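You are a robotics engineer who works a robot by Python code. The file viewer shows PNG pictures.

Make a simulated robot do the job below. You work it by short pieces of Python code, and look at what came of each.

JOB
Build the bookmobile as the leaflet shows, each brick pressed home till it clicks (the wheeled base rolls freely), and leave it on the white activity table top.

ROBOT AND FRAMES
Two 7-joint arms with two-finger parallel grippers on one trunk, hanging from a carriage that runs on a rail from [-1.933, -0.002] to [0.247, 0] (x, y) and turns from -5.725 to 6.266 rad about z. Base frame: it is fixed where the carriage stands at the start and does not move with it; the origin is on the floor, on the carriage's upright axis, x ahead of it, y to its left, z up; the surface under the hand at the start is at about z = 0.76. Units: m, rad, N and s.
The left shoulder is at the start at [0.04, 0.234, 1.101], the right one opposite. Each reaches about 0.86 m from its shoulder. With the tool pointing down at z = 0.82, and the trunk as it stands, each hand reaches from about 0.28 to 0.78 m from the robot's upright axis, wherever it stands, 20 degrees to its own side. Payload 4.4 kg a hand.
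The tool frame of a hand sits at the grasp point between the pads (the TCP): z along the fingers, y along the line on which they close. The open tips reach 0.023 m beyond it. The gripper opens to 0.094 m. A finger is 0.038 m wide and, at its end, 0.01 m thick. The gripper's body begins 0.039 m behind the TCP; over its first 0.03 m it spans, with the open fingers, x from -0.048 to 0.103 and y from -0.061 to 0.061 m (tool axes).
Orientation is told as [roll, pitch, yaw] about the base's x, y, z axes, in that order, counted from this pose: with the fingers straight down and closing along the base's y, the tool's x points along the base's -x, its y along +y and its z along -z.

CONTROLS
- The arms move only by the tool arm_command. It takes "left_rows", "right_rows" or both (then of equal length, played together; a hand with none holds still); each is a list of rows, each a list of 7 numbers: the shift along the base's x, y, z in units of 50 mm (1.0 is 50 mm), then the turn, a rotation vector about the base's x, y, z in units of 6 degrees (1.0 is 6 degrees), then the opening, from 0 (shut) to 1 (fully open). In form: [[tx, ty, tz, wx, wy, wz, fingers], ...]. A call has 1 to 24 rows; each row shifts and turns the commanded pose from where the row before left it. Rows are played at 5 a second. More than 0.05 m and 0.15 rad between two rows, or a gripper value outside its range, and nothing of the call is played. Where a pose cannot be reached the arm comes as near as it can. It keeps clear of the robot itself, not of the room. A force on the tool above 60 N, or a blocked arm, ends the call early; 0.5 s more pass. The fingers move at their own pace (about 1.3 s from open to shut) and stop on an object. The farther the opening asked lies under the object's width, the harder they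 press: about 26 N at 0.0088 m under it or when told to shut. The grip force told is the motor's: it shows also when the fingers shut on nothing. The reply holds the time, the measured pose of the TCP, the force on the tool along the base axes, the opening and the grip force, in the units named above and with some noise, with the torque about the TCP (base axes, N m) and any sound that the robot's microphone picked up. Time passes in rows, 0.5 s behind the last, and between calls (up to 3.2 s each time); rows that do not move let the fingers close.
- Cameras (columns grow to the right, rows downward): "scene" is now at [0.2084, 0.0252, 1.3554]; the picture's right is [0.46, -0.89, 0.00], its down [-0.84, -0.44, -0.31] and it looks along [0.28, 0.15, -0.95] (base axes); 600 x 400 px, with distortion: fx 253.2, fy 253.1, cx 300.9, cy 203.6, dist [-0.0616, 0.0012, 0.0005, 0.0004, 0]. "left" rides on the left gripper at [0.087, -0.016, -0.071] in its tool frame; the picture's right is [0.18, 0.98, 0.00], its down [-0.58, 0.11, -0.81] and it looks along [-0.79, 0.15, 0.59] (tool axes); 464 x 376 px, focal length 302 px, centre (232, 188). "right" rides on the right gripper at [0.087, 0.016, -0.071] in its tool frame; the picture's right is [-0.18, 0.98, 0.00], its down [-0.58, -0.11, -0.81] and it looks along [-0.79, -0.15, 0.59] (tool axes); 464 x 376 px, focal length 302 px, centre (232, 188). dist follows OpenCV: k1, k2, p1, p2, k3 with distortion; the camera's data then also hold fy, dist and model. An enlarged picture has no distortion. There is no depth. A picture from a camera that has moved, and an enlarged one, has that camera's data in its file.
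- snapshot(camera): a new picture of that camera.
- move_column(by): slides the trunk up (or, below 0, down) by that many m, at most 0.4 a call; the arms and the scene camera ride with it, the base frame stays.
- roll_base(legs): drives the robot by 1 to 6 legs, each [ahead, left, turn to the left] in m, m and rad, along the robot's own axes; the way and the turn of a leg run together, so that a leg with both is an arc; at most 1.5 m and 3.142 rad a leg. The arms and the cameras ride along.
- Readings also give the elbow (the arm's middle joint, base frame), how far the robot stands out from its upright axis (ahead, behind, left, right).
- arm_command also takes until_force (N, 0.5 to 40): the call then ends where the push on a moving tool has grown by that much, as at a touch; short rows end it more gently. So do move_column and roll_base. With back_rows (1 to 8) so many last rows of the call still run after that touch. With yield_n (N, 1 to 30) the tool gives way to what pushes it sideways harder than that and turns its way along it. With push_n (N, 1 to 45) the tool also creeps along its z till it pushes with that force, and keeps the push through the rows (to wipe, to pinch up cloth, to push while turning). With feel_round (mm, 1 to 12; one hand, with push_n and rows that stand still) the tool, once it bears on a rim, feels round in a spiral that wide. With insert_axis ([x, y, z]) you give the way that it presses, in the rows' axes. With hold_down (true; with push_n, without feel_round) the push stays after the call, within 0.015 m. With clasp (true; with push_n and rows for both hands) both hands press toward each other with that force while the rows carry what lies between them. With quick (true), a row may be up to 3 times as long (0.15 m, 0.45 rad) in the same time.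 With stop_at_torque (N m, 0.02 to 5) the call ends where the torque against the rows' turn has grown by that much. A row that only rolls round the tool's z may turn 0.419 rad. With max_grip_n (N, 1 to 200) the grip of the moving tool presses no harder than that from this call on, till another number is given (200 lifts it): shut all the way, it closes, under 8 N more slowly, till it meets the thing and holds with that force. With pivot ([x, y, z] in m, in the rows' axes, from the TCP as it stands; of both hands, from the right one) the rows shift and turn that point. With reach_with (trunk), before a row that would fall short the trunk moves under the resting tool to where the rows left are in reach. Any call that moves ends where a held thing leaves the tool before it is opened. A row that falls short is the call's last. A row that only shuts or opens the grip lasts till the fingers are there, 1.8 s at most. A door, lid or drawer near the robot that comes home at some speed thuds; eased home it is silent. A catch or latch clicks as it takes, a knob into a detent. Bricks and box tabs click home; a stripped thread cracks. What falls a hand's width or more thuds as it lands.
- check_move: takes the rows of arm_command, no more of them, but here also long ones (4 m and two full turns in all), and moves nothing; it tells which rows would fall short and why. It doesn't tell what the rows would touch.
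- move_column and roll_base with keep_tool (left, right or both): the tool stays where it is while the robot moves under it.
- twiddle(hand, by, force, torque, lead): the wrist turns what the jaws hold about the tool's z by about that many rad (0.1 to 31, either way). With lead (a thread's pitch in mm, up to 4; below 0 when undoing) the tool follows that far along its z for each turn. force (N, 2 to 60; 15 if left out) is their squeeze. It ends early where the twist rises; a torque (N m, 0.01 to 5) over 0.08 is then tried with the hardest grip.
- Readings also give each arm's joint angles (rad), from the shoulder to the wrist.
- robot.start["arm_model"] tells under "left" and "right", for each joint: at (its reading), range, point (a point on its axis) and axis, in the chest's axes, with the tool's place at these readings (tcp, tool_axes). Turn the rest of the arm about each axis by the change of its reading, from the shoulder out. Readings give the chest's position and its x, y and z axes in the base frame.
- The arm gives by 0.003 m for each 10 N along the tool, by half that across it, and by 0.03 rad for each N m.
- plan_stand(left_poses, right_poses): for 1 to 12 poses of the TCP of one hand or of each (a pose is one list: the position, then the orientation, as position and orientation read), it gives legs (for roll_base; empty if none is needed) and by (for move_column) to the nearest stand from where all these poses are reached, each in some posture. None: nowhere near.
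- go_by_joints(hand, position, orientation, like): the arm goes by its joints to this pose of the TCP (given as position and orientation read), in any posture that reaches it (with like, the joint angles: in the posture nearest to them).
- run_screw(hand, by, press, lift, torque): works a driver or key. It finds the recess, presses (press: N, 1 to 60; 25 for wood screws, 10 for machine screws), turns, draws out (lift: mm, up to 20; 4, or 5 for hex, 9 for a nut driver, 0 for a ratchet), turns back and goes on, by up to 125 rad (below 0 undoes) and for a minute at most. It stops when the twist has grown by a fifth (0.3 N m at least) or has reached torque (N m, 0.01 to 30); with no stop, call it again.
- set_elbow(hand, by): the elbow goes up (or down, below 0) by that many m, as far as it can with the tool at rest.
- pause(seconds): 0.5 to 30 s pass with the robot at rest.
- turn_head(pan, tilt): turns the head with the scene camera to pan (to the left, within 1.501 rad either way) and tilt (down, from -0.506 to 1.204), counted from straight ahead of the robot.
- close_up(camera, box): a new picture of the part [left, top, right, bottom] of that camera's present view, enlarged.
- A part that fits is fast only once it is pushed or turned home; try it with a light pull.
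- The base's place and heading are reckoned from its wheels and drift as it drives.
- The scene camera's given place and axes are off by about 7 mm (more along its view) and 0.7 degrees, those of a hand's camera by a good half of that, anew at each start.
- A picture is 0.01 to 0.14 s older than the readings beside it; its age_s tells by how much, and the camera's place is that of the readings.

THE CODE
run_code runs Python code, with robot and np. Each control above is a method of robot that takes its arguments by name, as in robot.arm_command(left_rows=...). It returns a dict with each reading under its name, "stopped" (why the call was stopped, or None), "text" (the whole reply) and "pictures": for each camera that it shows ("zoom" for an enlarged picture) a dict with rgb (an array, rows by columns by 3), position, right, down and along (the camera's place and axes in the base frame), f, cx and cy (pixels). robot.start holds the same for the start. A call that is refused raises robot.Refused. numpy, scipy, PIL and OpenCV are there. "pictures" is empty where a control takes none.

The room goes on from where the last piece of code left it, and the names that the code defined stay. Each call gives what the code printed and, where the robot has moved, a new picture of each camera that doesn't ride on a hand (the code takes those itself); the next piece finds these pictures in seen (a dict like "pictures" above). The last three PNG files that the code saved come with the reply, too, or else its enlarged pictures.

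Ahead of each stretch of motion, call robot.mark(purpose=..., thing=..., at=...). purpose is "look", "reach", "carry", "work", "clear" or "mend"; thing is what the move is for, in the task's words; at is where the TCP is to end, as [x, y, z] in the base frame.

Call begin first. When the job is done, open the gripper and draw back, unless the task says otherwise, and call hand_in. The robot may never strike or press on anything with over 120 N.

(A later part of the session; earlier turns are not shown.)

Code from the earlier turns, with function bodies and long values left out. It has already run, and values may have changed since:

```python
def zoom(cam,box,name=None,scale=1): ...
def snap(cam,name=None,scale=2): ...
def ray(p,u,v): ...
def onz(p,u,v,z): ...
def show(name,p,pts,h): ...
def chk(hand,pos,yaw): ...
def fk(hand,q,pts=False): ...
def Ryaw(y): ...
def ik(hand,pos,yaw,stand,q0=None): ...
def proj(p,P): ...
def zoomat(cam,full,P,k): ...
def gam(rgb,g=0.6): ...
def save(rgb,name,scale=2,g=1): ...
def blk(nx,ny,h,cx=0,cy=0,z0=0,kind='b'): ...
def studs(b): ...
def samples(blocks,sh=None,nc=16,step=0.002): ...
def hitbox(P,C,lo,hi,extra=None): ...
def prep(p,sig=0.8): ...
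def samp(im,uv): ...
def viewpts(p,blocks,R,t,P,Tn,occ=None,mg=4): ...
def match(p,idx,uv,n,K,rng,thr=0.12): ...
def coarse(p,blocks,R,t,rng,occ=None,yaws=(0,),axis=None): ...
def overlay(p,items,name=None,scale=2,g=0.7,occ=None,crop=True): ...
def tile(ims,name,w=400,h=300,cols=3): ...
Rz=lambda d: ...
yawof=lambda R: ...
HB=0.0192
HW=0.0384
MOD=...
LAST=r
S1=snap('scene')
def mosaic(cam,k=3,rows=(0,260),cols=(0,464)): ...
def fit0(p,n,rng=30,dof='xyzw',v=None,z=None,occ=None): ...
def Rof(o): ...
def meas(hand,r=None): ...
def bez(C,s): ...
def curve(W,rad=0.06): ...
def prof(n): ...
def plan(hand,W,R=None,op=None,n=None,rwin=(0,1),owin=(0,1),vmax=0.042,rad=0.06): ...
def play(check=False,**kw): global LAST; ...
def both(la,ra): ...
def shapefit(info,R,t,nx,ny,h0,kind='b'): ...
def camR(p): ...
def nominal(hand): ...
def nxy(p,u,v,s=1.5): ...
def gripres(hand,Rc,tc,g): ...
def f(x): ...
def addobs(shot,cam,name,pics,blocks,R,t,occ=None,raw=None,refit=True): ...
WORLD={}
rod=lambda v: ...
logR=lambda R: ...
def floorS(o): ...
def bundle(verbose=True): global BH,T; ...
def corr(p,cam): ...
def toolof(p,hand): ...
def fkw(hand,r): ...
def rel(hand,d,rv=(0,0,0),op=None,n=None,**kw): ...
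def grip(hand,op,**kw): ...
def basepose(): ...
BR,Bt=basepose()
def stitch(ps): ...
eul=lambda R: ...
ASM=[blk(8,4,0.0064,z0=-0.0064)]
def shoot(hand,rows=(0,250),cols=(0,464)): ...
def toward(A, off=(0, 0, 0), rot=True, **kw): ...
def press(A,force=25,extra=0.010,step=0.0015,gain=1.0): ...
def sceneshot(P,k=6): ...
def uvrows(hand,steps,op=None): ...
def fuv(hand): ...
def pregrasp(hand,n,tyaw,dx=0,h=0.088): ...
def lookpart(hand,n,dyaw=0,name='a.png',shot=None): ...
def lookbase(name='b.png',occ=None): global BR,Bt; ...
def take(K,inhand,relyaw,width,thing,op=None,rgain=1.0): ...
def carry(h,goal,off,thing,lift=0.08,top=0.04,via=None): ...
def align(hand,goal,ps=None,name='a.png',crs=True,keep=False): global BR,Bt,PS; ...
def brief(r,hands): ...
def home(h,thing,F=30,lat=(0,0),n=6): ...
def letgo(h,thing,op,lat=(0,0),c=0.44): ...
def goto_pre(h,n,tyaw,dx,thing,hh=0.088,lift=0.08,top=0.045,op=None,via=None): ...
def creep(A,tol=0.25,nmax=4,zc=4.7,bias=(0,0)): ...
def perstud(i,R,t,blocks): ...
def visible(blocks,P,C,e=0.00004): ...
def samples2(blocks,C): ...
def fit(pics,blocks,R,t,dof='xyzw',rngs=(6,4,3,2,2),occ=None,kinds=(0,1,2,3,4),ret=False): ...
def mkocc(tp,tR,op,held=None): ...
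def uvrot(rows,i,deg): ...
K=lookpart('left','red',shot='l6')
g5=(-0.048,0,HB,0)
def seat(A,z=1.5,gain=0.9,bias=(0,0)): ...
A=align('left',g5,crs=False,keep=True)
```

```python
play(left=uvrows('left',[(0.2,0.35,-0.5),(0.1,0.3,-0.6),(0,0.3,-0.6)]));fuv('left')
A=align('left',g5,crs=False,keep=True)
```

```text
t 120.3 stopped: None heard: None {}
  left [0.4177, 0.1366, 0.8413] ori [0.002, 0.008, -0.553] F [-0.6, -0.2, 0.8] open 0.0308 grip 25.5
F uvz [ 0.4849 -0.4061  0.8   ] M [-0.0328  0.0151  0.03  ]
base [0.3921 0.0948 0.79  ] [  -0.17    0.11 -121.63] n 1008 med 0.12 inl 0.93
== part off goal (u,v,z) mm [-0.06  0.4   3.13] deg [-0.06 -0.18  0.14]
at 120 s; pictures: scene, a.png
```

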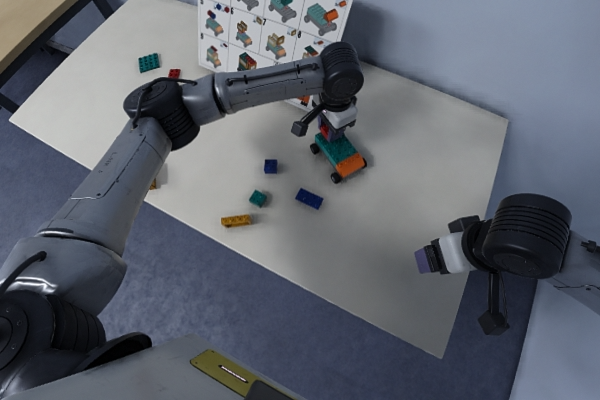

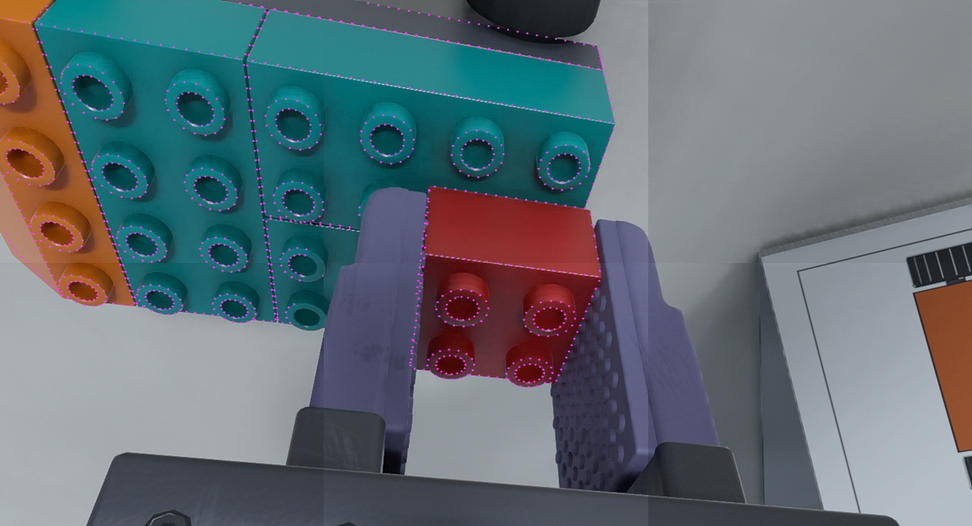

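```python
r=home('left','red 2x2 brick',24,(0.3,-1.2))
A=align('left',g5)
```

```text
t 121.7 stopped: None heard: click {}
  left [0.4187, 0.138, 0.8378] ori [-0.002, 0.006, -0.551] F [-4.26, 2.28, 22.19] open 0.0308 grip 25.5
F uvz [ 0.2929 -4.8229 22.19  ] M [-0.1093 -0.1848 -0.04  ]
base [0.3936 0.0955 0.7898] [  -0.14    0.06 -121.62] n 997 med 0.12 inl 0.92
held in tool mm [ 0.06  0.25 29.04] [  0.21  -0.28 -89.83] n 221 med 0.12 inl 0.96
== part off goal (u,v,z) mm [ 0.02  0.31 -0.26] deg [ 0.1  -0.55  0.06]
at 122 s; pictures: scene, a.png
```

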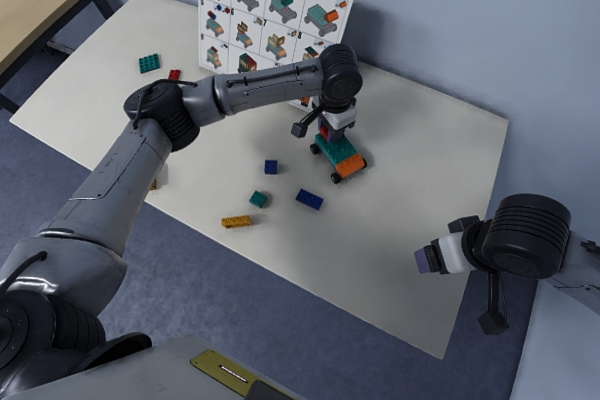

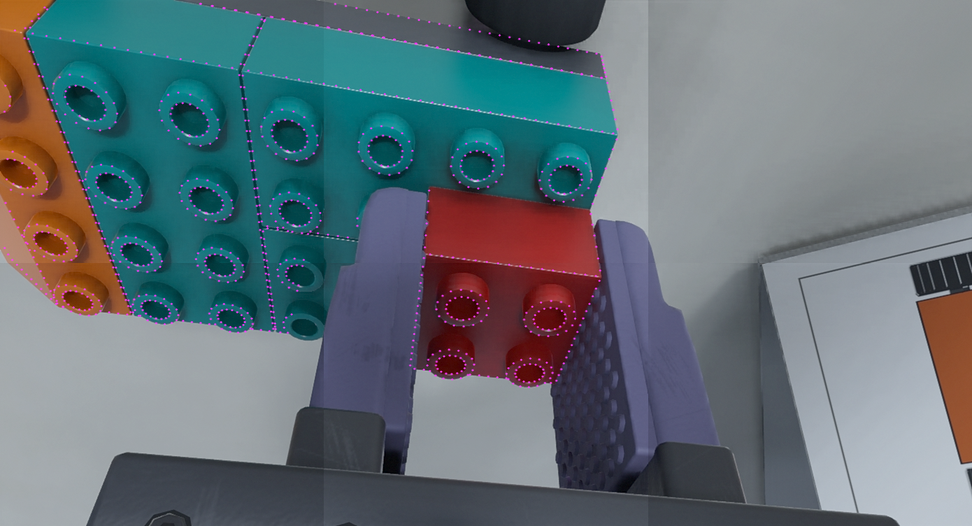

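```python
ASM.append(blk(2,2,HB,-0.048,0,HB))
letgo('left','red 2x2 brick',0.55,lat=(0,0.3))
play(check=True,left=plan('left',**goto_pre('left','blue',WORLD['blue'][2]+90,-0.007,'blue 2x2 brick',lift=0.055,top=0.03)))
lookbase();K=lookpart('left','blue',shot='l7')
```

```text
t 122.6 stopped: None heard: None {}
  left [0.4167, 0.1354, 0.838] ori [-0.002, 0.006, -0.551] F [0.1, -0.4, 3.5] open 0.0308 grip 26.3
F uvz [0.2882 0.2949 3.5   ] M [ 0.021  -0.1867 -0.01  ]
t 123.7 stopped: None heard: None {}
  left [0.4168, 0.1357, 0.8383] ori [0.003, 0.005, -0.553] F [-0.24, 0.13, 4.17] open 0.052 grip 0.1
t 126.5 stopped: None heard: None {}
  left [0.2828, 0.2345, 0.8433] ori [-0.001, 0.0, 0.45] F [-0.4, 0.1, 0.6] open 0.052 grip 0.1
base by scene [0.3884 0.0872 0.79  ] [   0.      0.   -121.55] {'n': 1893, 'med': 0.0756953610614253, 'inl': 0.9344955097728473}
blue [0.2891 0.2376 0.757 ] [  0.     0.   -64.08] {'n': 270, 'med': 0.09113873569058999, 'inl': 0.9407407407407408} in tool mm [-6.37  0.39 85.29] tool [-0.13 -0.03 25.74]
at 127 s; pictures: scene, b.png, a.png
```

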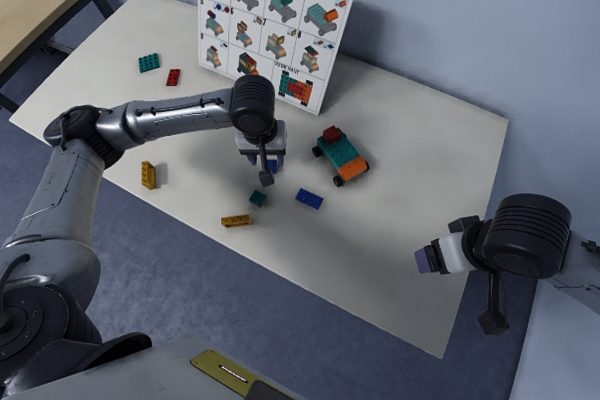

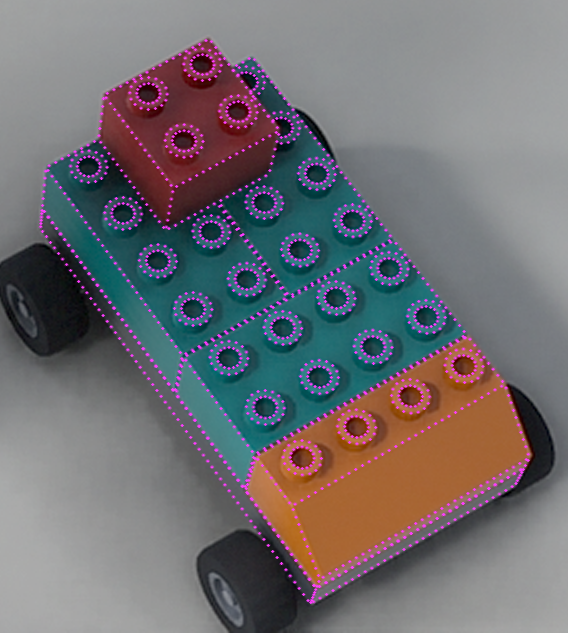

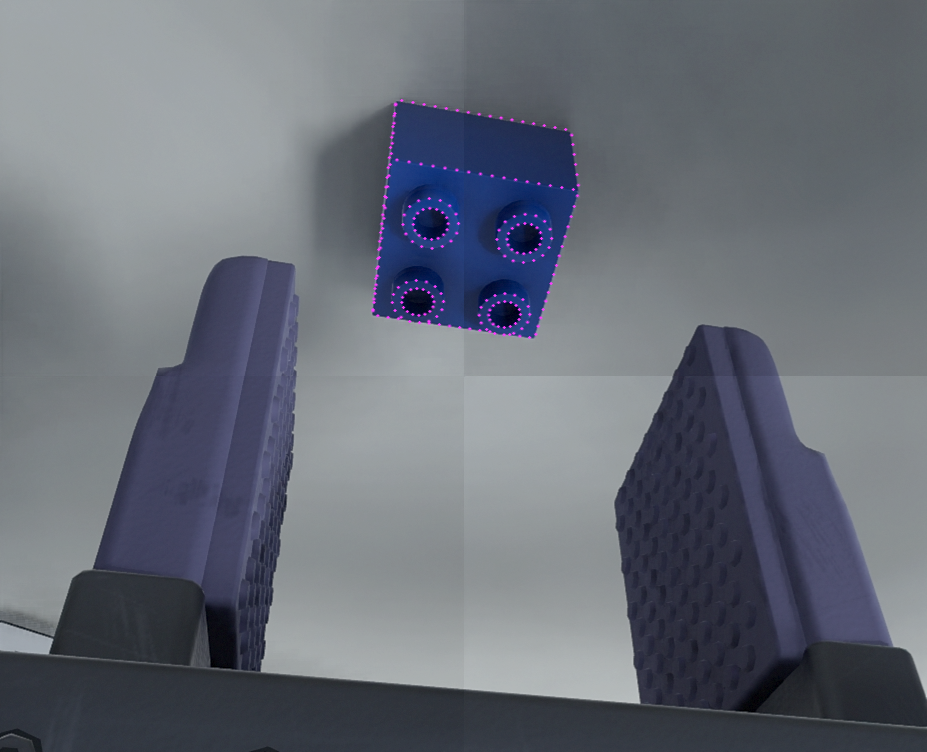

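```python
take(K,(-7,0,32.0),-90,0.032,'blue 2x2 brick')
g6=(-0.016,0,HB,90)
play(check=True,left=plan('left',**carry('left',g6,(3,0,28),'blue 2x2 brick',lift=0.10,top=0.025)))
A=align('left',g6)
```

```text
t 127.7 stopped: None heard: None {}
  left [0.2825, 0.2334, 0.7883] ori [0.001, 0.0, 0.45] F [0.0, 0.2, 0.2] open 0.052 grip 0.1
t 128.9 stopped: None heard: None {}
  left [0.2827, 0.2334, 0.7886] ori [-0.001, 0.0, 0.45] F [0.23, 0.03, 0.06] open 0.0308 grip 25.7
t 131.3 stopped: None heard: None {}
  left [0.3885, 0.0948, 0.8716] ori [0.002, 0.006, 1.02] F [-0.2, -0.1, -0.5] open 0.0308 grip 26.0
base [0.3865 0.088  0.7898] [   0.13    0.03 -121.54] n 628 med 0.13 inl 0.88
held in tool mm [-7.54  0.4  31.32] [ -0.08   0.11 -89.77] n 240 med 0.12 inl 0.97
== part off goal (u,v,z) mm [ 1.7  -1.49 30.45] deg [-0.41 -0.33  0.25]
at 131 s; pictures: scene, a.png
```

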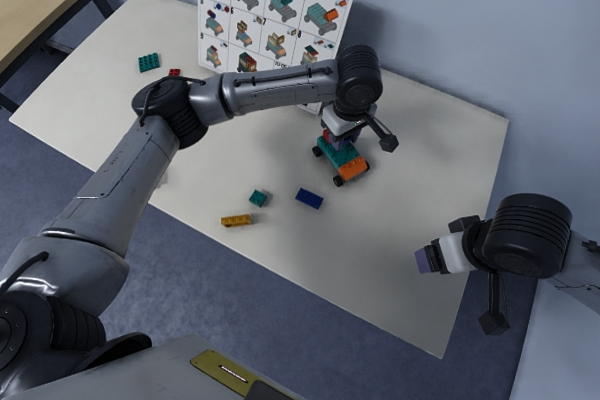

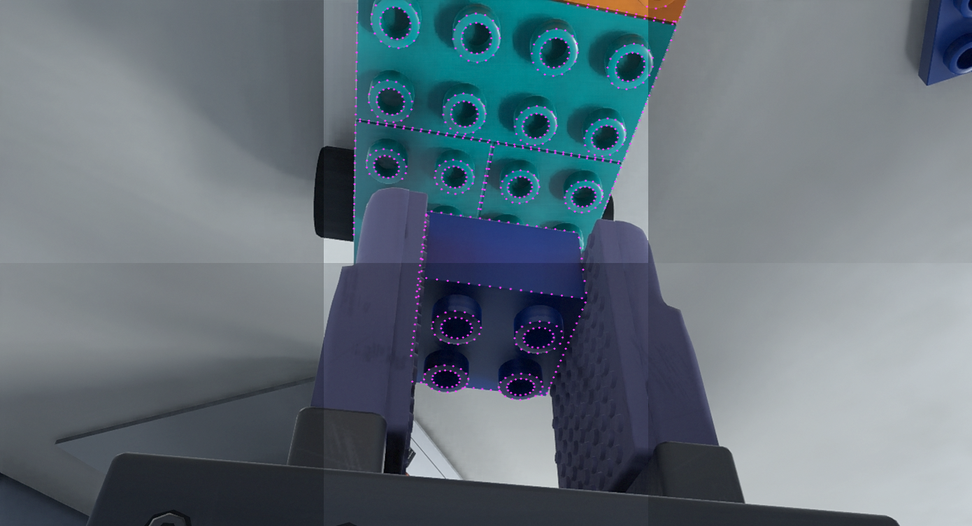

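```python
play(left=toward(A,(0.002,0,0.015),n=3,rot=0.5));fuv('left')
A=align('left',g6,crs=False,keep=True)
assert A['e'][2]<0.018
play(left=toward(A,(-0.0003,0,0.006),n=2,rot=0));fuv('left')
A=align('left',g6,crs=False,keep=True)
```

```text
t 132.2 stopped: None heard: None {}
  left [0.391, 0.0928, 0.8557] ori [-0.001, -0.004, 1.021] F [-0.9, 0.6, -0.1] open 0.0308 grip 26.3
F uvz [-0.0405 -1.0809 -0.1   ] M [0.0085 0.0052 0.    ]
base [0.3859 0.0872 0.7891] [   0.36    0.52 -121.57] n 678 med 0.13 inl 0.89
== part off goal (u,v,z) mm [ 1.94  2.08 15.91] deg [-0.32 -0.37  0.18]
t 133.1 stopped: None heard: None {}
  left [0.3906, 0.0964, 0.8443] ori [-0.001, -0.002, 1.021] F [0.2, -0.2, 0.1] open 0.0308 grip 26.0
F uvz [0.0657 0.2751 0.1   ] M [ 0.0052 -0.0085 -0.01  ]
base [0.3847 0.089  0.7905] [   0.36    0.24 -121.73] n 707 med 0.16 inl 0.83
== part off goal (u,v,z) mm [-0.89 -0.97  3.91] deg [-0.43 -0.14  0.27]
at 133 s; pictures: scene, a.png
```

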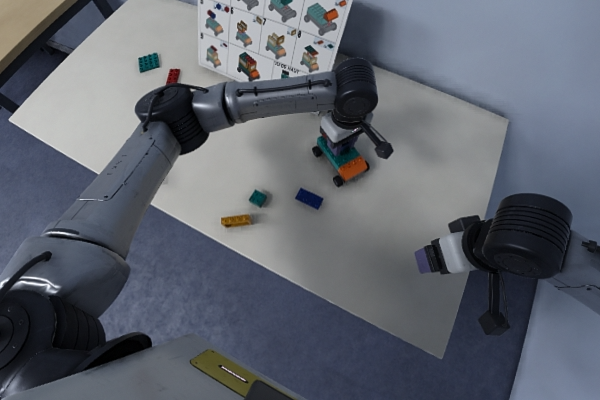

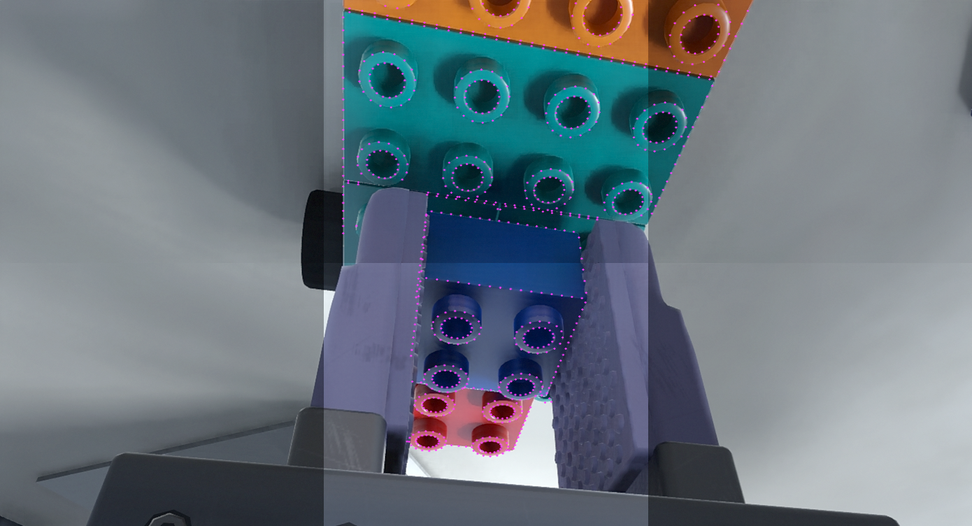

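```python
play(left=uvrows('left',[(0,0.5,-0.3),(0,0.35,-0.7),(0,0.3,-0.8),(0,0.3,-0.8)]));fuv('left')
A=align('left',g6,crs=False)
```

```text
t 134.0 stopped: None heard: None {}
  left [0.3905, 0.0968, 0.8444] ori [0.003, -0.003, 1.02] F [-4.1, 2.2, 8.3] open 0.0308 grip 25.4
F uvz [ 0.285  -4.6442  8.3   ] M [-0.1939  0.0094 -0.01  ]
base [0.3847 0.0877 0.7914] [   0.3     0.13 -121.65] n 711 med 0.17 inl 0.82
held in tool mm [-7.57  0.38 31.17] [  0.27   0.08 -89.83] n 245 med 0.13 inl 0.96
== part off goal (u,v,z) mm [-0.92  0.45  3.52] deg [-0.57  0.31  0.12]
at 134 s; pictures: scene, a.png
```

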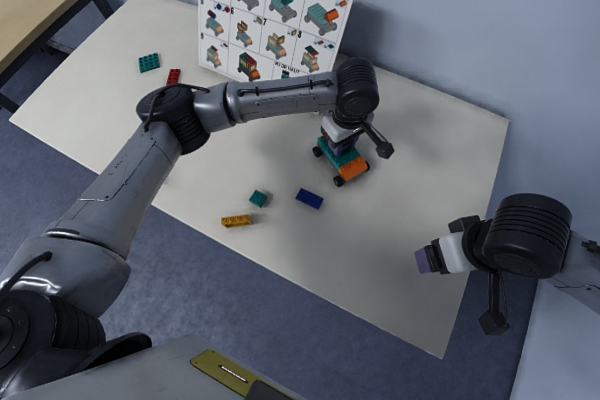

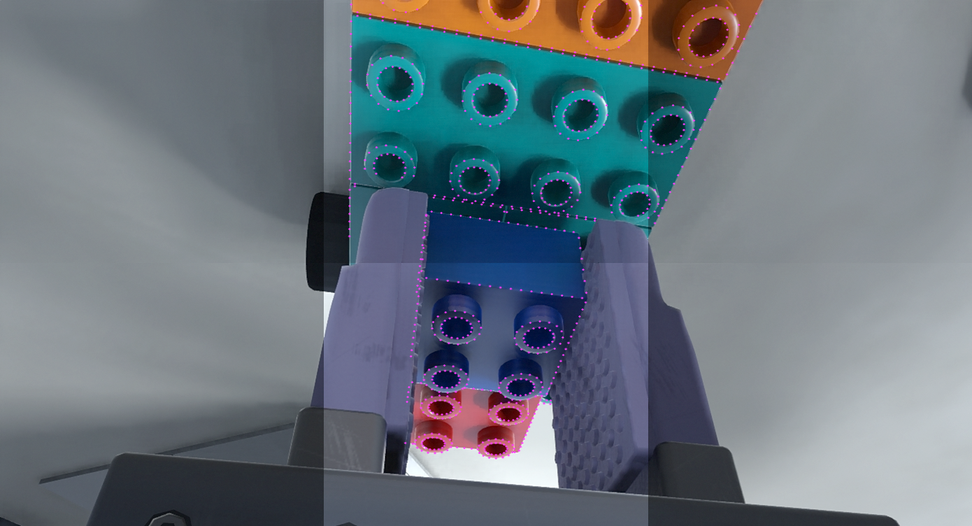

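```python
def eachpart(ps,blocks,Rb,tb,occ,ref=None,dof='xyz'):
    out=[]
    for j,b in enumerate(blocks):
        oth=[c for k,c in enumerate(blocks) if k!=j];o=lambda W,C: occ(W,C)|~visible(oth,(W-tb)@Rb,Rb.T@(C-tb))
        c=np.array([b['cx'],b['cy'],b['z0']+b['h']]);b0=dict(b,cx=0,cy=0,z0=-b['h'])
        try:
            R,t,i=fit(ps,[b0],Rb,tb+Rb@c,dof,rngs=(6,4,3,2,2),occ=o)
            if i['n']>50: print(j,np.round((Rb.T@(t-tb)-c)*1e3,2),eul(Rb.T@R),'n %d med %.2f inl %.2f'%tuple(i.values()))
        except Exception as e: pass
tp,tR=toolof(PS[0][0],'left');o2=mkocc(tp,tR,0.0308,(MOD['blue'],A['R'],A['t']))
sub=[b for b in ASM if b['kind']!='s'];o3=lambda W,C:o2(W,C)|~visible([ASM[4]],(W-A['tb'])@A['Rb'],A['Rb'].T@(C-A['tb']))
Rb,tb,i=fit(PS[0],sub,A['Rb'],A['tb'],'xyzabw',occ=o3);print(eul(Rb),i,(Rb.T@(A['t']-tb)-g6[:3])*1e3)
eachpart(PS[0],ASM,Rb,tb,o2);eachpart(PS[0],ASM,Rb,tb,o2,dof='xyzabw')
im=overlay(PS[1],[(ASM,Rb,tb,o2)],None,1,crop=False);save(im[:380,450:1130],'a.png',1.8)
zs=corr(zoomat('scene',S1,Bt+[-0.01,-0.015,0.01],6),'scene');save(zs['rgb'],'b.png',2,0.6)
```

```text
[   0.26    0.02 -121.62] {'n': 587, 'med': 0.17470884752854596, 'inl': 0.8313458262350937} [-1.0714  0.4447  3.3761]
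3 [-0.06 -0.02 -0.11] [0. 0. 0.] n 379 med 0.16 inl 0.82
4 [-0.3  -0.08 -0.44] [0. 0. 0.] n 123 med 0.10 inl 0.89
5 [-2.08 -0.26 -1.35] [0. 0. 0.] n 179 med 0.18 inl 0.92
numpy/_core/fromnumeric.py:3860: RuntimeWarning: Mean of empty slice.
  return _methods._mean(a, axis=axis, dtype=dtype,
numpy/_core/_methods.py:144: RuntimeWarning: invalid value encountered in scalar divide
  ret = ret.dtype.type(ret / rcount)
code53:36: RuntimeWarning: Mean of empty slice.
  info=dict(n=len(s.fun),med=float(np.median(np.abs(s.fun))),inl=float((np.abs(s.fun)<0.7).mean()))
3 [-0.14 -0.02 -0.22] [ 0.1   0.07 -0.15] n 379 med 0.12 inl 0.84
4 [-0.17 -0.04 -0.18] [ 0.51  0.43 -0.36] n 122 med 0.08 inl 0.92
5 [-1.68 -0.22 -1.09] [-0.29 -0.33  0.15] n 179 med 0.17 inl 0.92
at 134 s; pictures: a.png, b.png
```

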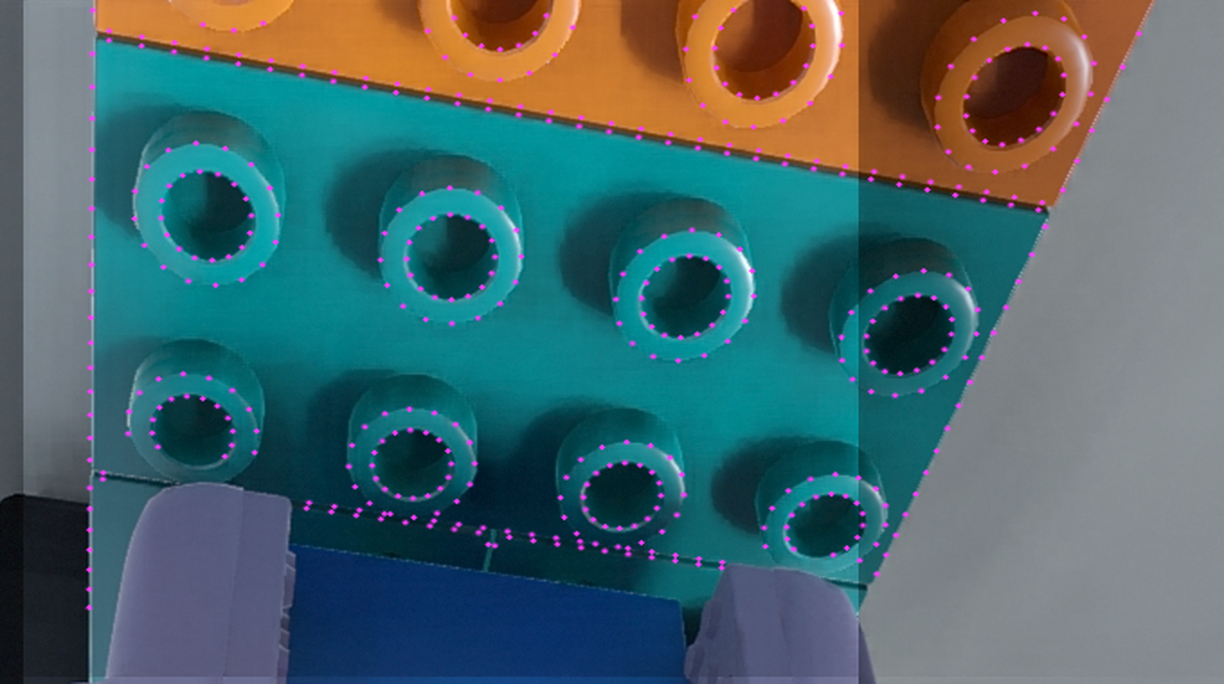

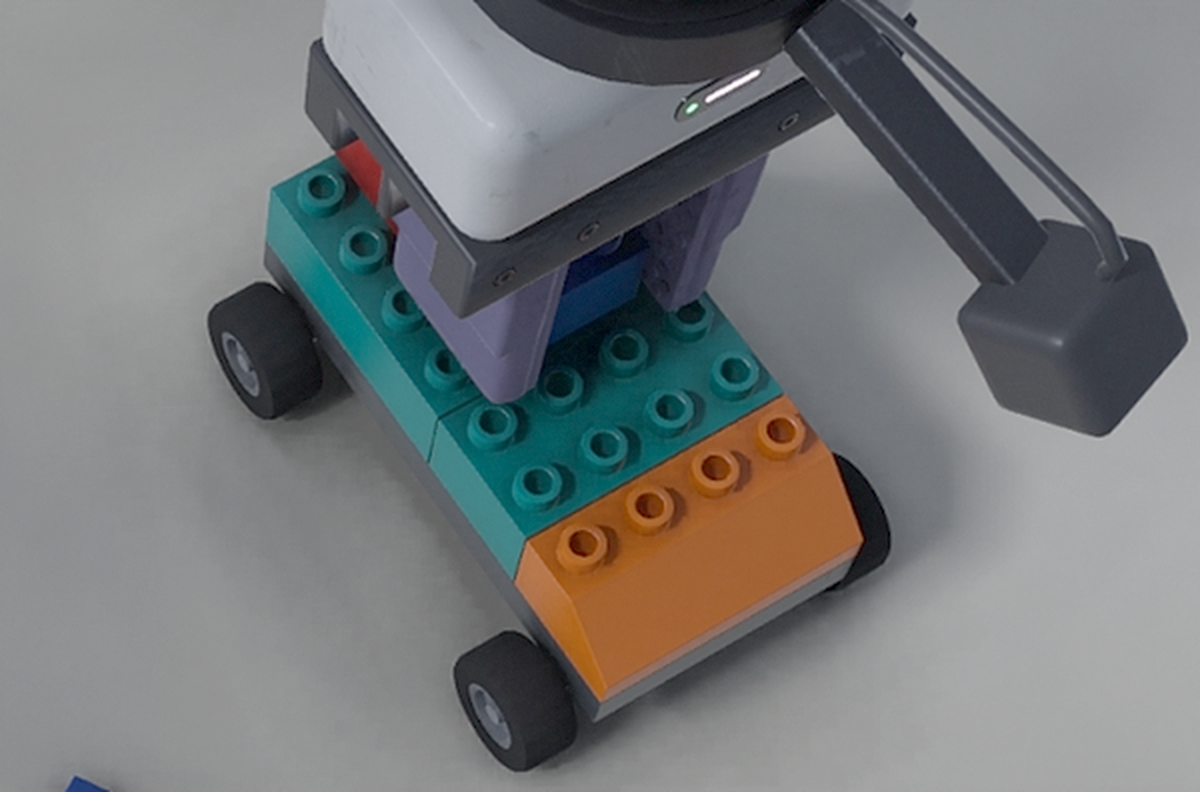

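```python
import warnings;warnings.filterwarnings('ignore')
play(left=uvrows('left',[(0,-0.8,0.8),(0.1,-0.5,0.3),(0.1,-0.45,0),(0.1,-0.4,0),(0,-0.4,0)]));fuv('left')
A=align('left',g6,crs=False,keep=True)
```

```text
t 135.4 stopped: None heard: None {}
  left [0.3908, 0.0958, 0.8433] ori [0.001, -0.003, 1.02] F [-0.1, -0.5, 0.5] open 0.0308 grip 25.6
F uvz [0.4781 0.1773 0.5   ] M [-0.019   0.0118  0.03  ]
base [0.3862 0.0877 0.7912] [   0.33    0.31 -121.51] n 714 med 0.19 inl 0.82
== part off goal (u,v,z) mm [-0.51 -0.11  2.72] deg [-0.39  0.31  0.06]
at 136 s; pictures: scene, a.png
```

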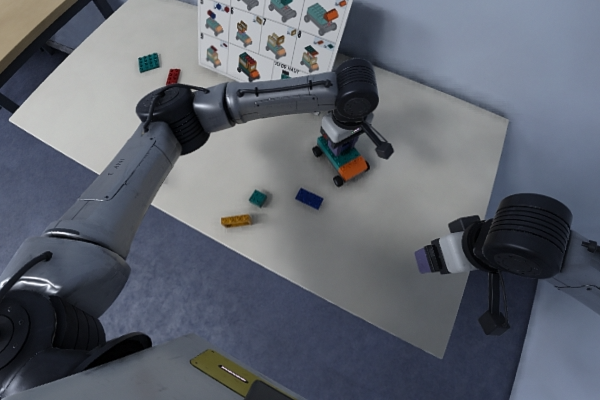

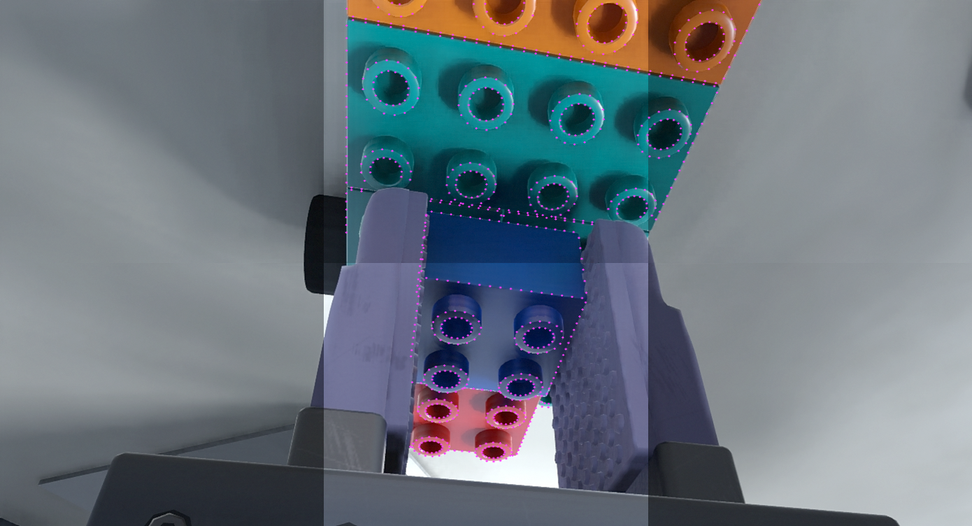

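```python
def home2(h,thing,F,zleft=3.3,cu=0.02,cv=-0.085,n=4):
    robot.mark(purpose='work',thing=thing,at=(np.array(LAST[h+'_position'])-[0,0,zleft*1e-3]).tolist())
    dF=F-LAST[h+'_contact_force'][2]
    r=play(**{h:uvrows(h,[(0,0,-zleft*0.7)]+[(cu*dF/n,cv*dF/n,-(0.3*zleft+0.43*dF)/n)]*n)});fuv(h);return r
r=home2('left','blue 2x2 brick',18)
A=align('left',g6)
```

```text
t 136.7 stopped: None heard: click {}
  left [0.3919, 0.0962, 0.8402] ori [-0.005, -0.004, 1.018] F [1.4, -0.7, 13.5] open 0.0308 grip 25.5
F uvz [-0.135   1.5594 13.5   ] M [-0.0393 -0.0124  0.    ]
base [0.385  0.0888 0.7903] [   0.32    0.28 -121.49] n 724 med 0.18 inl 0.81
held in tool mm [-7.61  0.36 31.19] [  0.3    0.1  -89.82] n 219 med 0.13 inl 0.95
== part off goal (u,v,z) mm [-0.51 -0.11 -0.35] deg [-0.05  0.35  0.07]
at 137 s; pictures: scene, a.png
```

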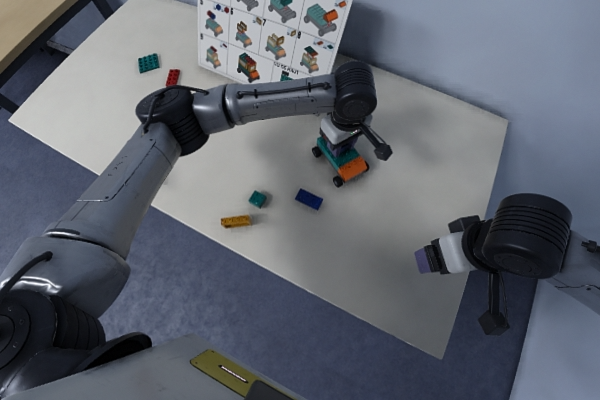

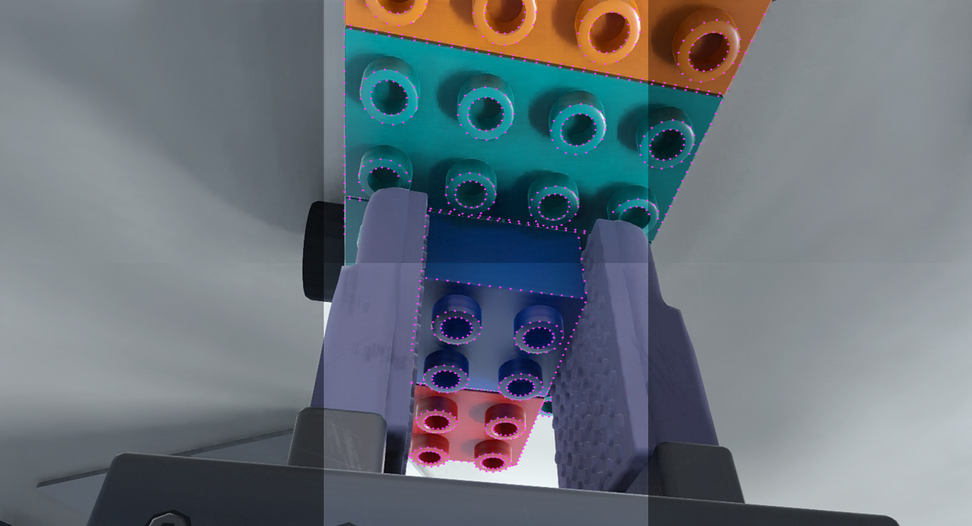

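```python
ASM.append(blk(2,2,HB,-0.016,0,HB))
for n in('win1','win2','win3'): MOD[n]=[dict(blk(4,1,HW),nv=18)]
letgo('left','blue 2x2 brick',0.55,lat=(-0.2,1.2))
play(check=True,left=plan('left',**goto_pre('left','win3',WORLD['win3'][2]-90,0,'first side window',hh=0.10,lift=0.06,top=0.04,op=0.88)))
lookbase();K=lookpart('left','win3',shot='l8')
```

```text
t 137.7 stopped: None heard: None {}
  left [0.3915, 0.096, 0.8396] ori [-0.003, -0.004, 1.018] F [-0.2, -0.4, 5.9] open 0.0308 grip 26.4
F uvz [0.4456 0.0384 5.9   ] M [ 0.0602 -0.0217  0.03  ]
t 139.2 stopped: None heard: None {}
  left [0.3915, 0.096, 0.8397] ori [-0.001, -0.002, 1.02] F [-0.13, -0.06, 0.06] open 0.0515 grip 0.0
t 144.2 stopped: None heard: None {}
  left [0.2737, 0.6135, 0.8549] ori [0.001, -0.001, -1.16] F [0.5, 0.3, -0.9] open 0.0813 grip 0.0
base by scene [0.3885 0.0867 0.79  ] [   0.      0.   -121.43] {'n': 1918, 'med': 0.07857100656133915, 'inl': 0.9337851929092805}
win3 [0.274  0.6085 0.7566] [ 0.    0.   23.92] {'n': 299, 'med': 0.13798090916914627, 'inl': 0.9431438127090301} in tool mm [-3.65 -0.4  97.98] tool [  0.05  -0.04 -66.36]
at 144 s; pictures: scene, b.png, a.png
```

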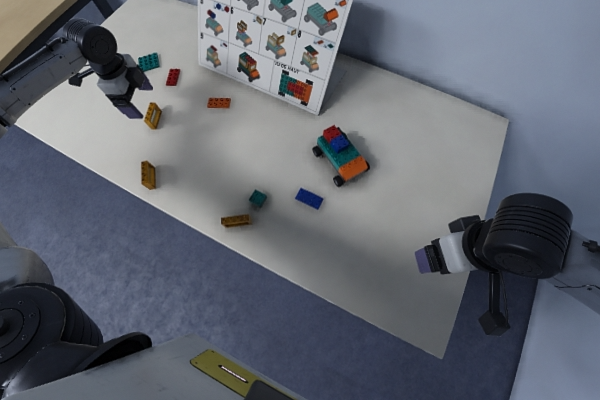

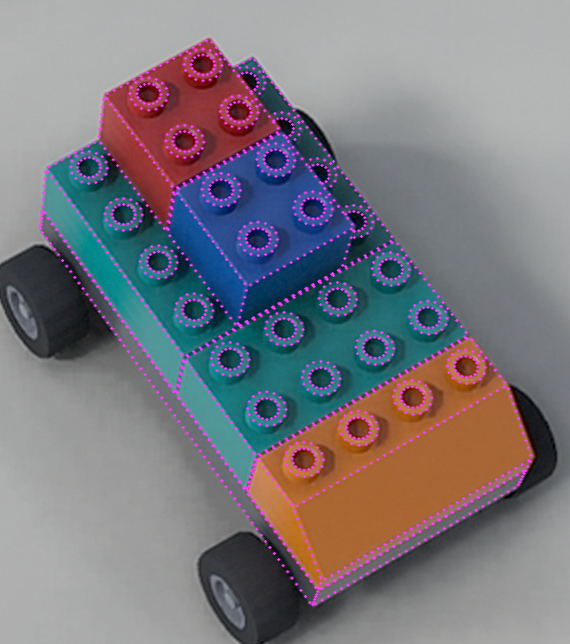

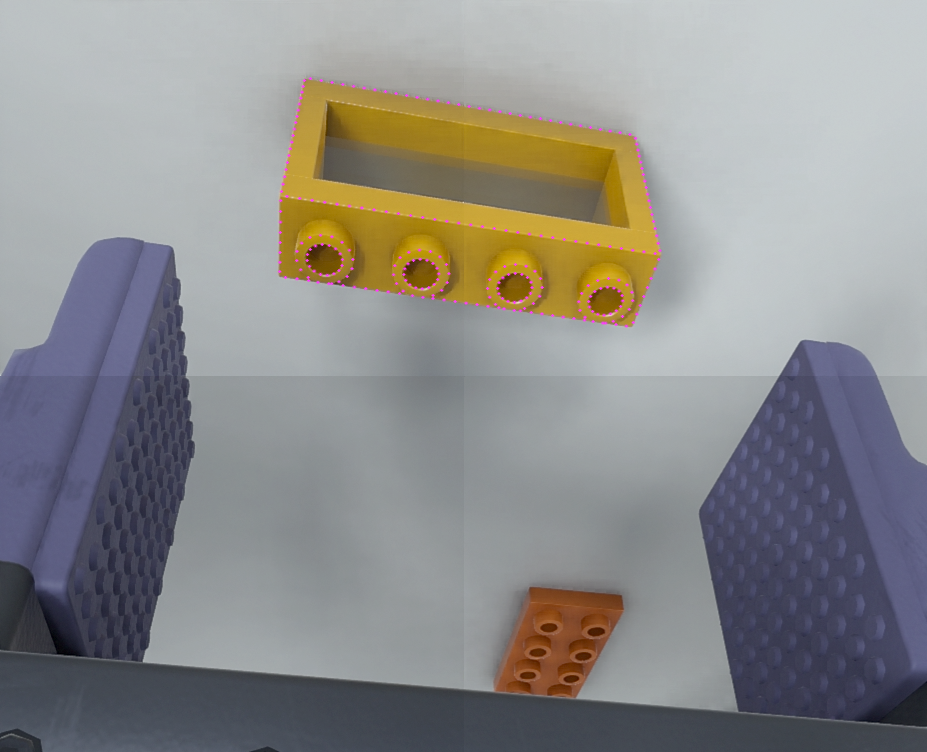

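```python
take(K,(0,0,47.5),90,0.064,'first side window')
g7=(-0.032,0.024,HB,180)
play(check=True,left=plan('left',**carry('left',g7,(0,2.5,29),'first side window',lift=0.11,top=0.03)))
A=align('left',g7)
```

```text
t 145.2 stopped: None heard: None {}
  left [0.2748, 0.6084, 0.8045] ori [-0.001, 0.001, -1.15] F [-0.6, 0.1, -0.4] open 0.0813 grip 0.1
t 146.5 stopped: None heard: None {}
  left [0.2748, 0.6087, 0.8048] ori [0.001, 0.001, -1.15] F [0.12, 0.26, 0.27] open 0.0628 grip 25.2
t 151.0 stopped: None heard: None {}
  left [0.4261, 0.0982, 0.8873] ori [0.003, 0.001, -0.553] F [0.7, -0.3, 0.2] open 0.0628 grip 26.0
base [0.3859 0.0852 0.7906] [  -0.05    0.32 -121.41] n 754 med 0.14 inl 0.90
held in tool mm [ 1.35  0.33 46.  ] [-0.26  0.03 89.96] n 280 med 0.11 inl 0.93
== part off goal (u,v,z) mm [-0.77  2.41 30.51] deg [ 0.42 -0.13 -0.35]
at 151 s; pictures: scene, a.png
```

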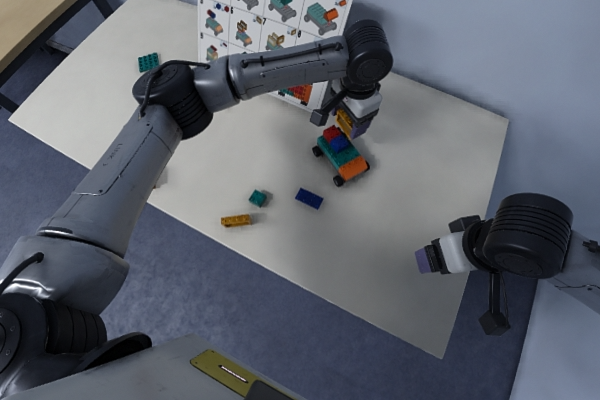

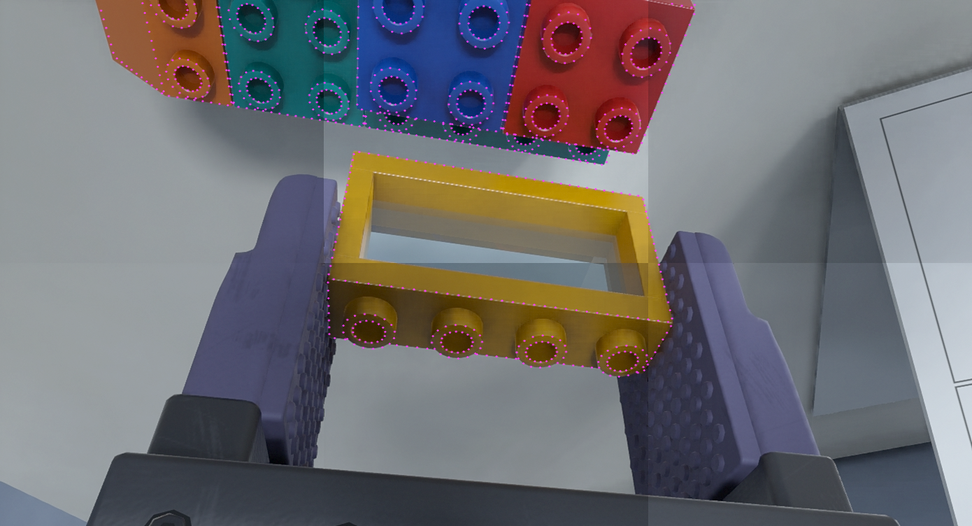

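```python
play(left=toward(A,(0,0.002,0.015),n=3,rot=(0.4,0.4,0.7)));fuv('left')
A=align('left',g7,crs=False,keep=True)
assert A['e'][2]<0.018
play(left=toward(A,(0,0.0005,0.0068),n=2,rot=0));fuv('left')
A=align('left',g7,crs=False,keep=True)
```

```text
t 152.0 stopped: None heard: None {}
  left [0.4246, 0.099, 0.8696] ori [0.003, 0.0, -0.545] F [-0.3, -0.4, 0.3] open 0.0628 grip 25.8
F uvz [ 0.4977 -0.0476  0.3   ] M [-0.0019  0.0223 -0.05  ]
base [0.3867 0.0871 0.7902] [  -0.12    0.32 -121.44] n 762 med 0.16 inl 0.88
== part off goal (u,v,z) mm [ 1.23  1.07 13.57] deg [ 0.37 -0.1   0.12]
t 152.7 stopped: None heard: None {}
  left [0.4237, 0.1, 0.8632] ori [0.003, -0.002, -0.543] F [-0.2, 0.0, -0.1] open 0.0628 grip 25.4
F uvz [ 0.1043 -0.1706 -0.1   ] M [0.0256 0.0156 0.    ]
base [0.3857 0.0862 0.7899] [  -0.2     0.23 -121.28] n 782 med 0.16 inl 0.88
== part off goal (u,v,z) mm [0.97 0.46 8.1 ] deg [ 0.54 -0.08  0.05]
at 153 s; pictures: scene, a.png
```

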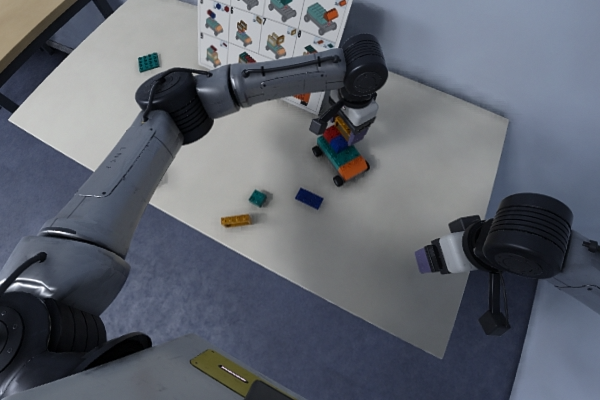

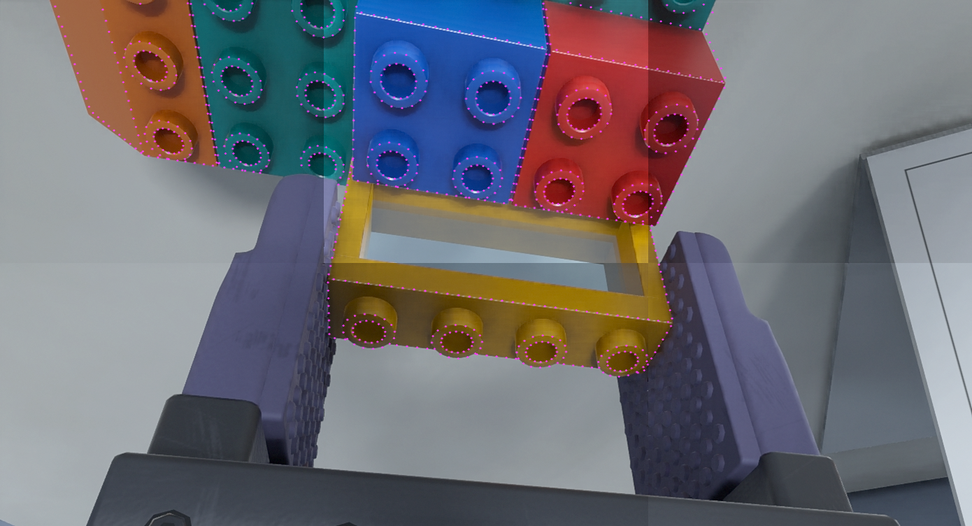

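```python
def near(A,ut=0.3,vt=0.8,bias=(0,0),nmax=3,zc=4.9):
    h=A['hand']
    for k in range(nmax+1):
        e=A['e']*1e3-np.r_[bias,0]
        if abs(e[0])<ut and abs(e[1])<vt and e[2]<6.3: return A,True
        if e[2]<4.1 or k==nmax: return A,False
        s=(-0.85*e[0],-0.8*e[1],-max(0,0.7*(e[2]-zc)))
        play(**{h:uvrows(h,[s])});A=align(h,A['goal'],crs=False,keep=True)
A,ok=near(A)
if ok: seat(A,z=1.8);A=align('left',g7,crs=False,keep=True)
```

```text
t 153.3 stopped: None heard: None {}
  left [0.4259, 0.1023, 0.862] ori [0.003, -0.002, -0.543] F [0.2, -0.3, -0.1] open 0.0628 grip 25.0
base [0.3878 0.0876 0.7911] [   0.05    0.08 -121.25] n 783 med 0.15 inl 0.88
== part off goal (u,v,z) mm [0.49 0.15 6.56] deg [0.38 0.01 0.13]
t 153.8 stopped: None heard: None {}
  left [0.4266, 0.1028, 0.8617] ori [0.003, -0.002, -0.543] F [0.3, 0.1, 0.2] open 0.0628 grip 25.2
base [0.387  0.0885 0.7897] [  -0.13    0.21 -121.29] n 783 med 0.15 inl 0.86
== part off goal (u,v,z) mm [0.25 0.29 4.99] deg [ 0.37 -0.06  0.07]
t 154.9 stopped: None heard: None {}
  left [0.4258, 0.103, 0.8592] ori [0.003, 0.0, -0.543] F [-0.5, 0.3, 4.6] open 0.0628 grip 25.9
F uvz [ 0.0033 -0.5831  4.6   ] M [ 0.0122 -0.0394  0.03  ]
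base [0.3871 0.0884 0.7903] [  -0.08    0.18 -121.22] n 821 med 0.15 inl 0.88
== part off goal (u,v,z) mm [-0.12  0.55  2.86] deg [ 0.46 -0.04  0.04]
at 155 s; pictures: scene, a.png
```

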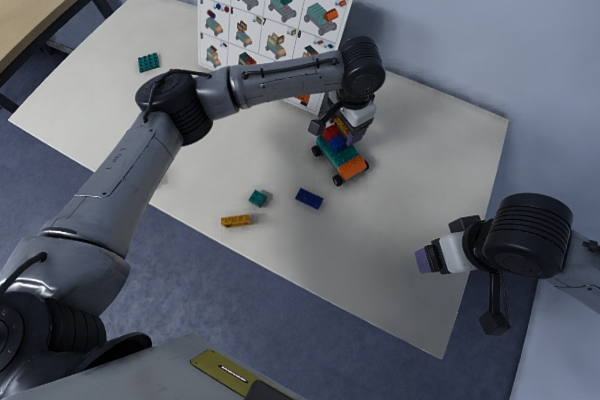

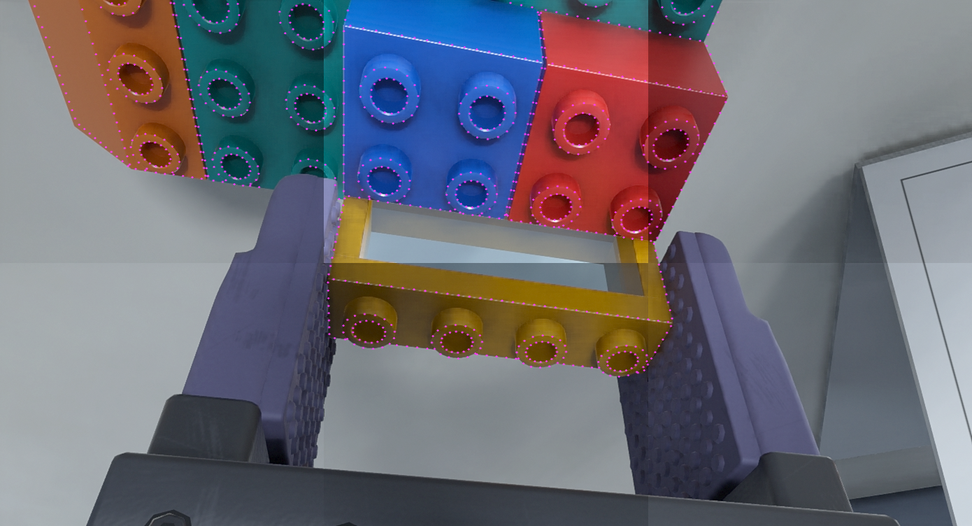

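```python
r=home2('left','first side window',17,cv=-0.07)
A=align('left',g7)
```

```text
t 156.0 stopped: None heard: click {}
  left [0.4274, 0.1037, 0.8548] ori [0.001, 0.002, -0.543] F [-3.2, 1.6, 15.4] open 0.0628 grip 25.5
F uvz [ 0.2906 -3.5659 15.4   ] M [-0.1524 -0.0573  0.06  ]
base [0.387  0.0893 0.791 ] [  -0.2     0.16 -121.25] n 846 med 0.15 inl 0.89
held in tool mm [ 2.05  0.48 45.96] [ 0.56 -0.21 90.17] n 228 med 0.13 inl 0.94
== part off goal (u,v,z) mm [-0.27 -0.16 -0.36] deg [-0.58  0.2   0.27]
at 156 s; pictures: scene, a.png
```

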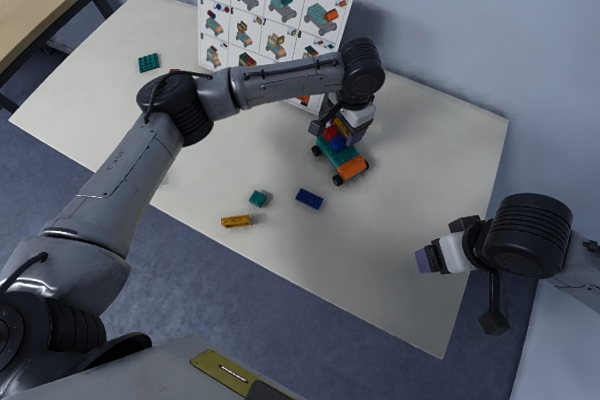

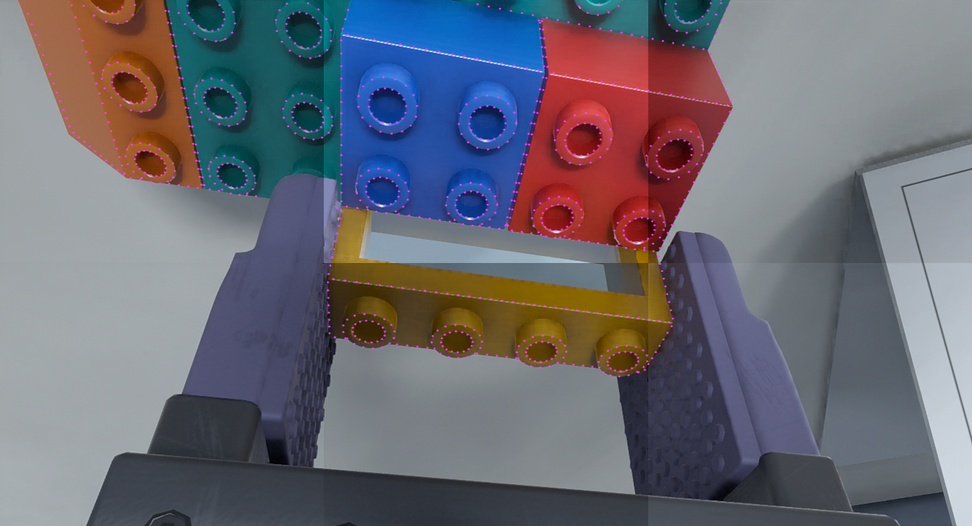

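```python
ASM.append(dict(blk(4,1,HW,-0.032,0.024,HB),nv=18))
letgo('left','first side window',0.88,lat=(0,0.2),c=0.48)
play(check=True,left=plan('left',**goto_pre('left','win2',WORLD['win2'][2]-90,0,'second side window',hh=0.10,lift=0.06,top=0.04)))
lookbase();K=lookpart('left','win2',shot='l9')
```

```text
t 156.7 stopped: None heard: None {}
  left [0.4268, 0.1031, 0.8548] ori [0.001, 0.002, -0.543] F [-2.3, 1.2, 3.1] open 0.0628 grip 25.3
F uvz [ 0.1675 -2.5888  3.1   ] M [-0.0669 -0.0055  0.02  ]
t 157.7 stopped: None heard: None {}
  left [0.4259, 0.1025, 0.8539] ori [0.0, 0.003, -0.544] F [-0.7, 0.72, 1.99] open 0.0827 grip 0.1
t 161.8 stopped: None heard: None {}
  left [0.1208, 0.5038, 0.8554] ori [-0.004, 0.002, -0.876] F [-0.4, -0.5, -0.2] open 0.0827 grip 0.0
base by scene [0.385 0.082 0.79 ] [   0.      0.   -121.14] {'n': 2083, 'med': 0.07308204769869345, 'inl': 0.941910705712914}
win2 [0.1218 0.5024 0.7581] [ 0.    0.   40.12] {'n': 300, 'med': 0.13997440426137114, 'inl': 0.9333333333333333} in tool mm [-1.82  0.82 98.54] tool [ -0.1    0.   -50.22]
at 162 s; pictures: scene, b.png, a.png
```

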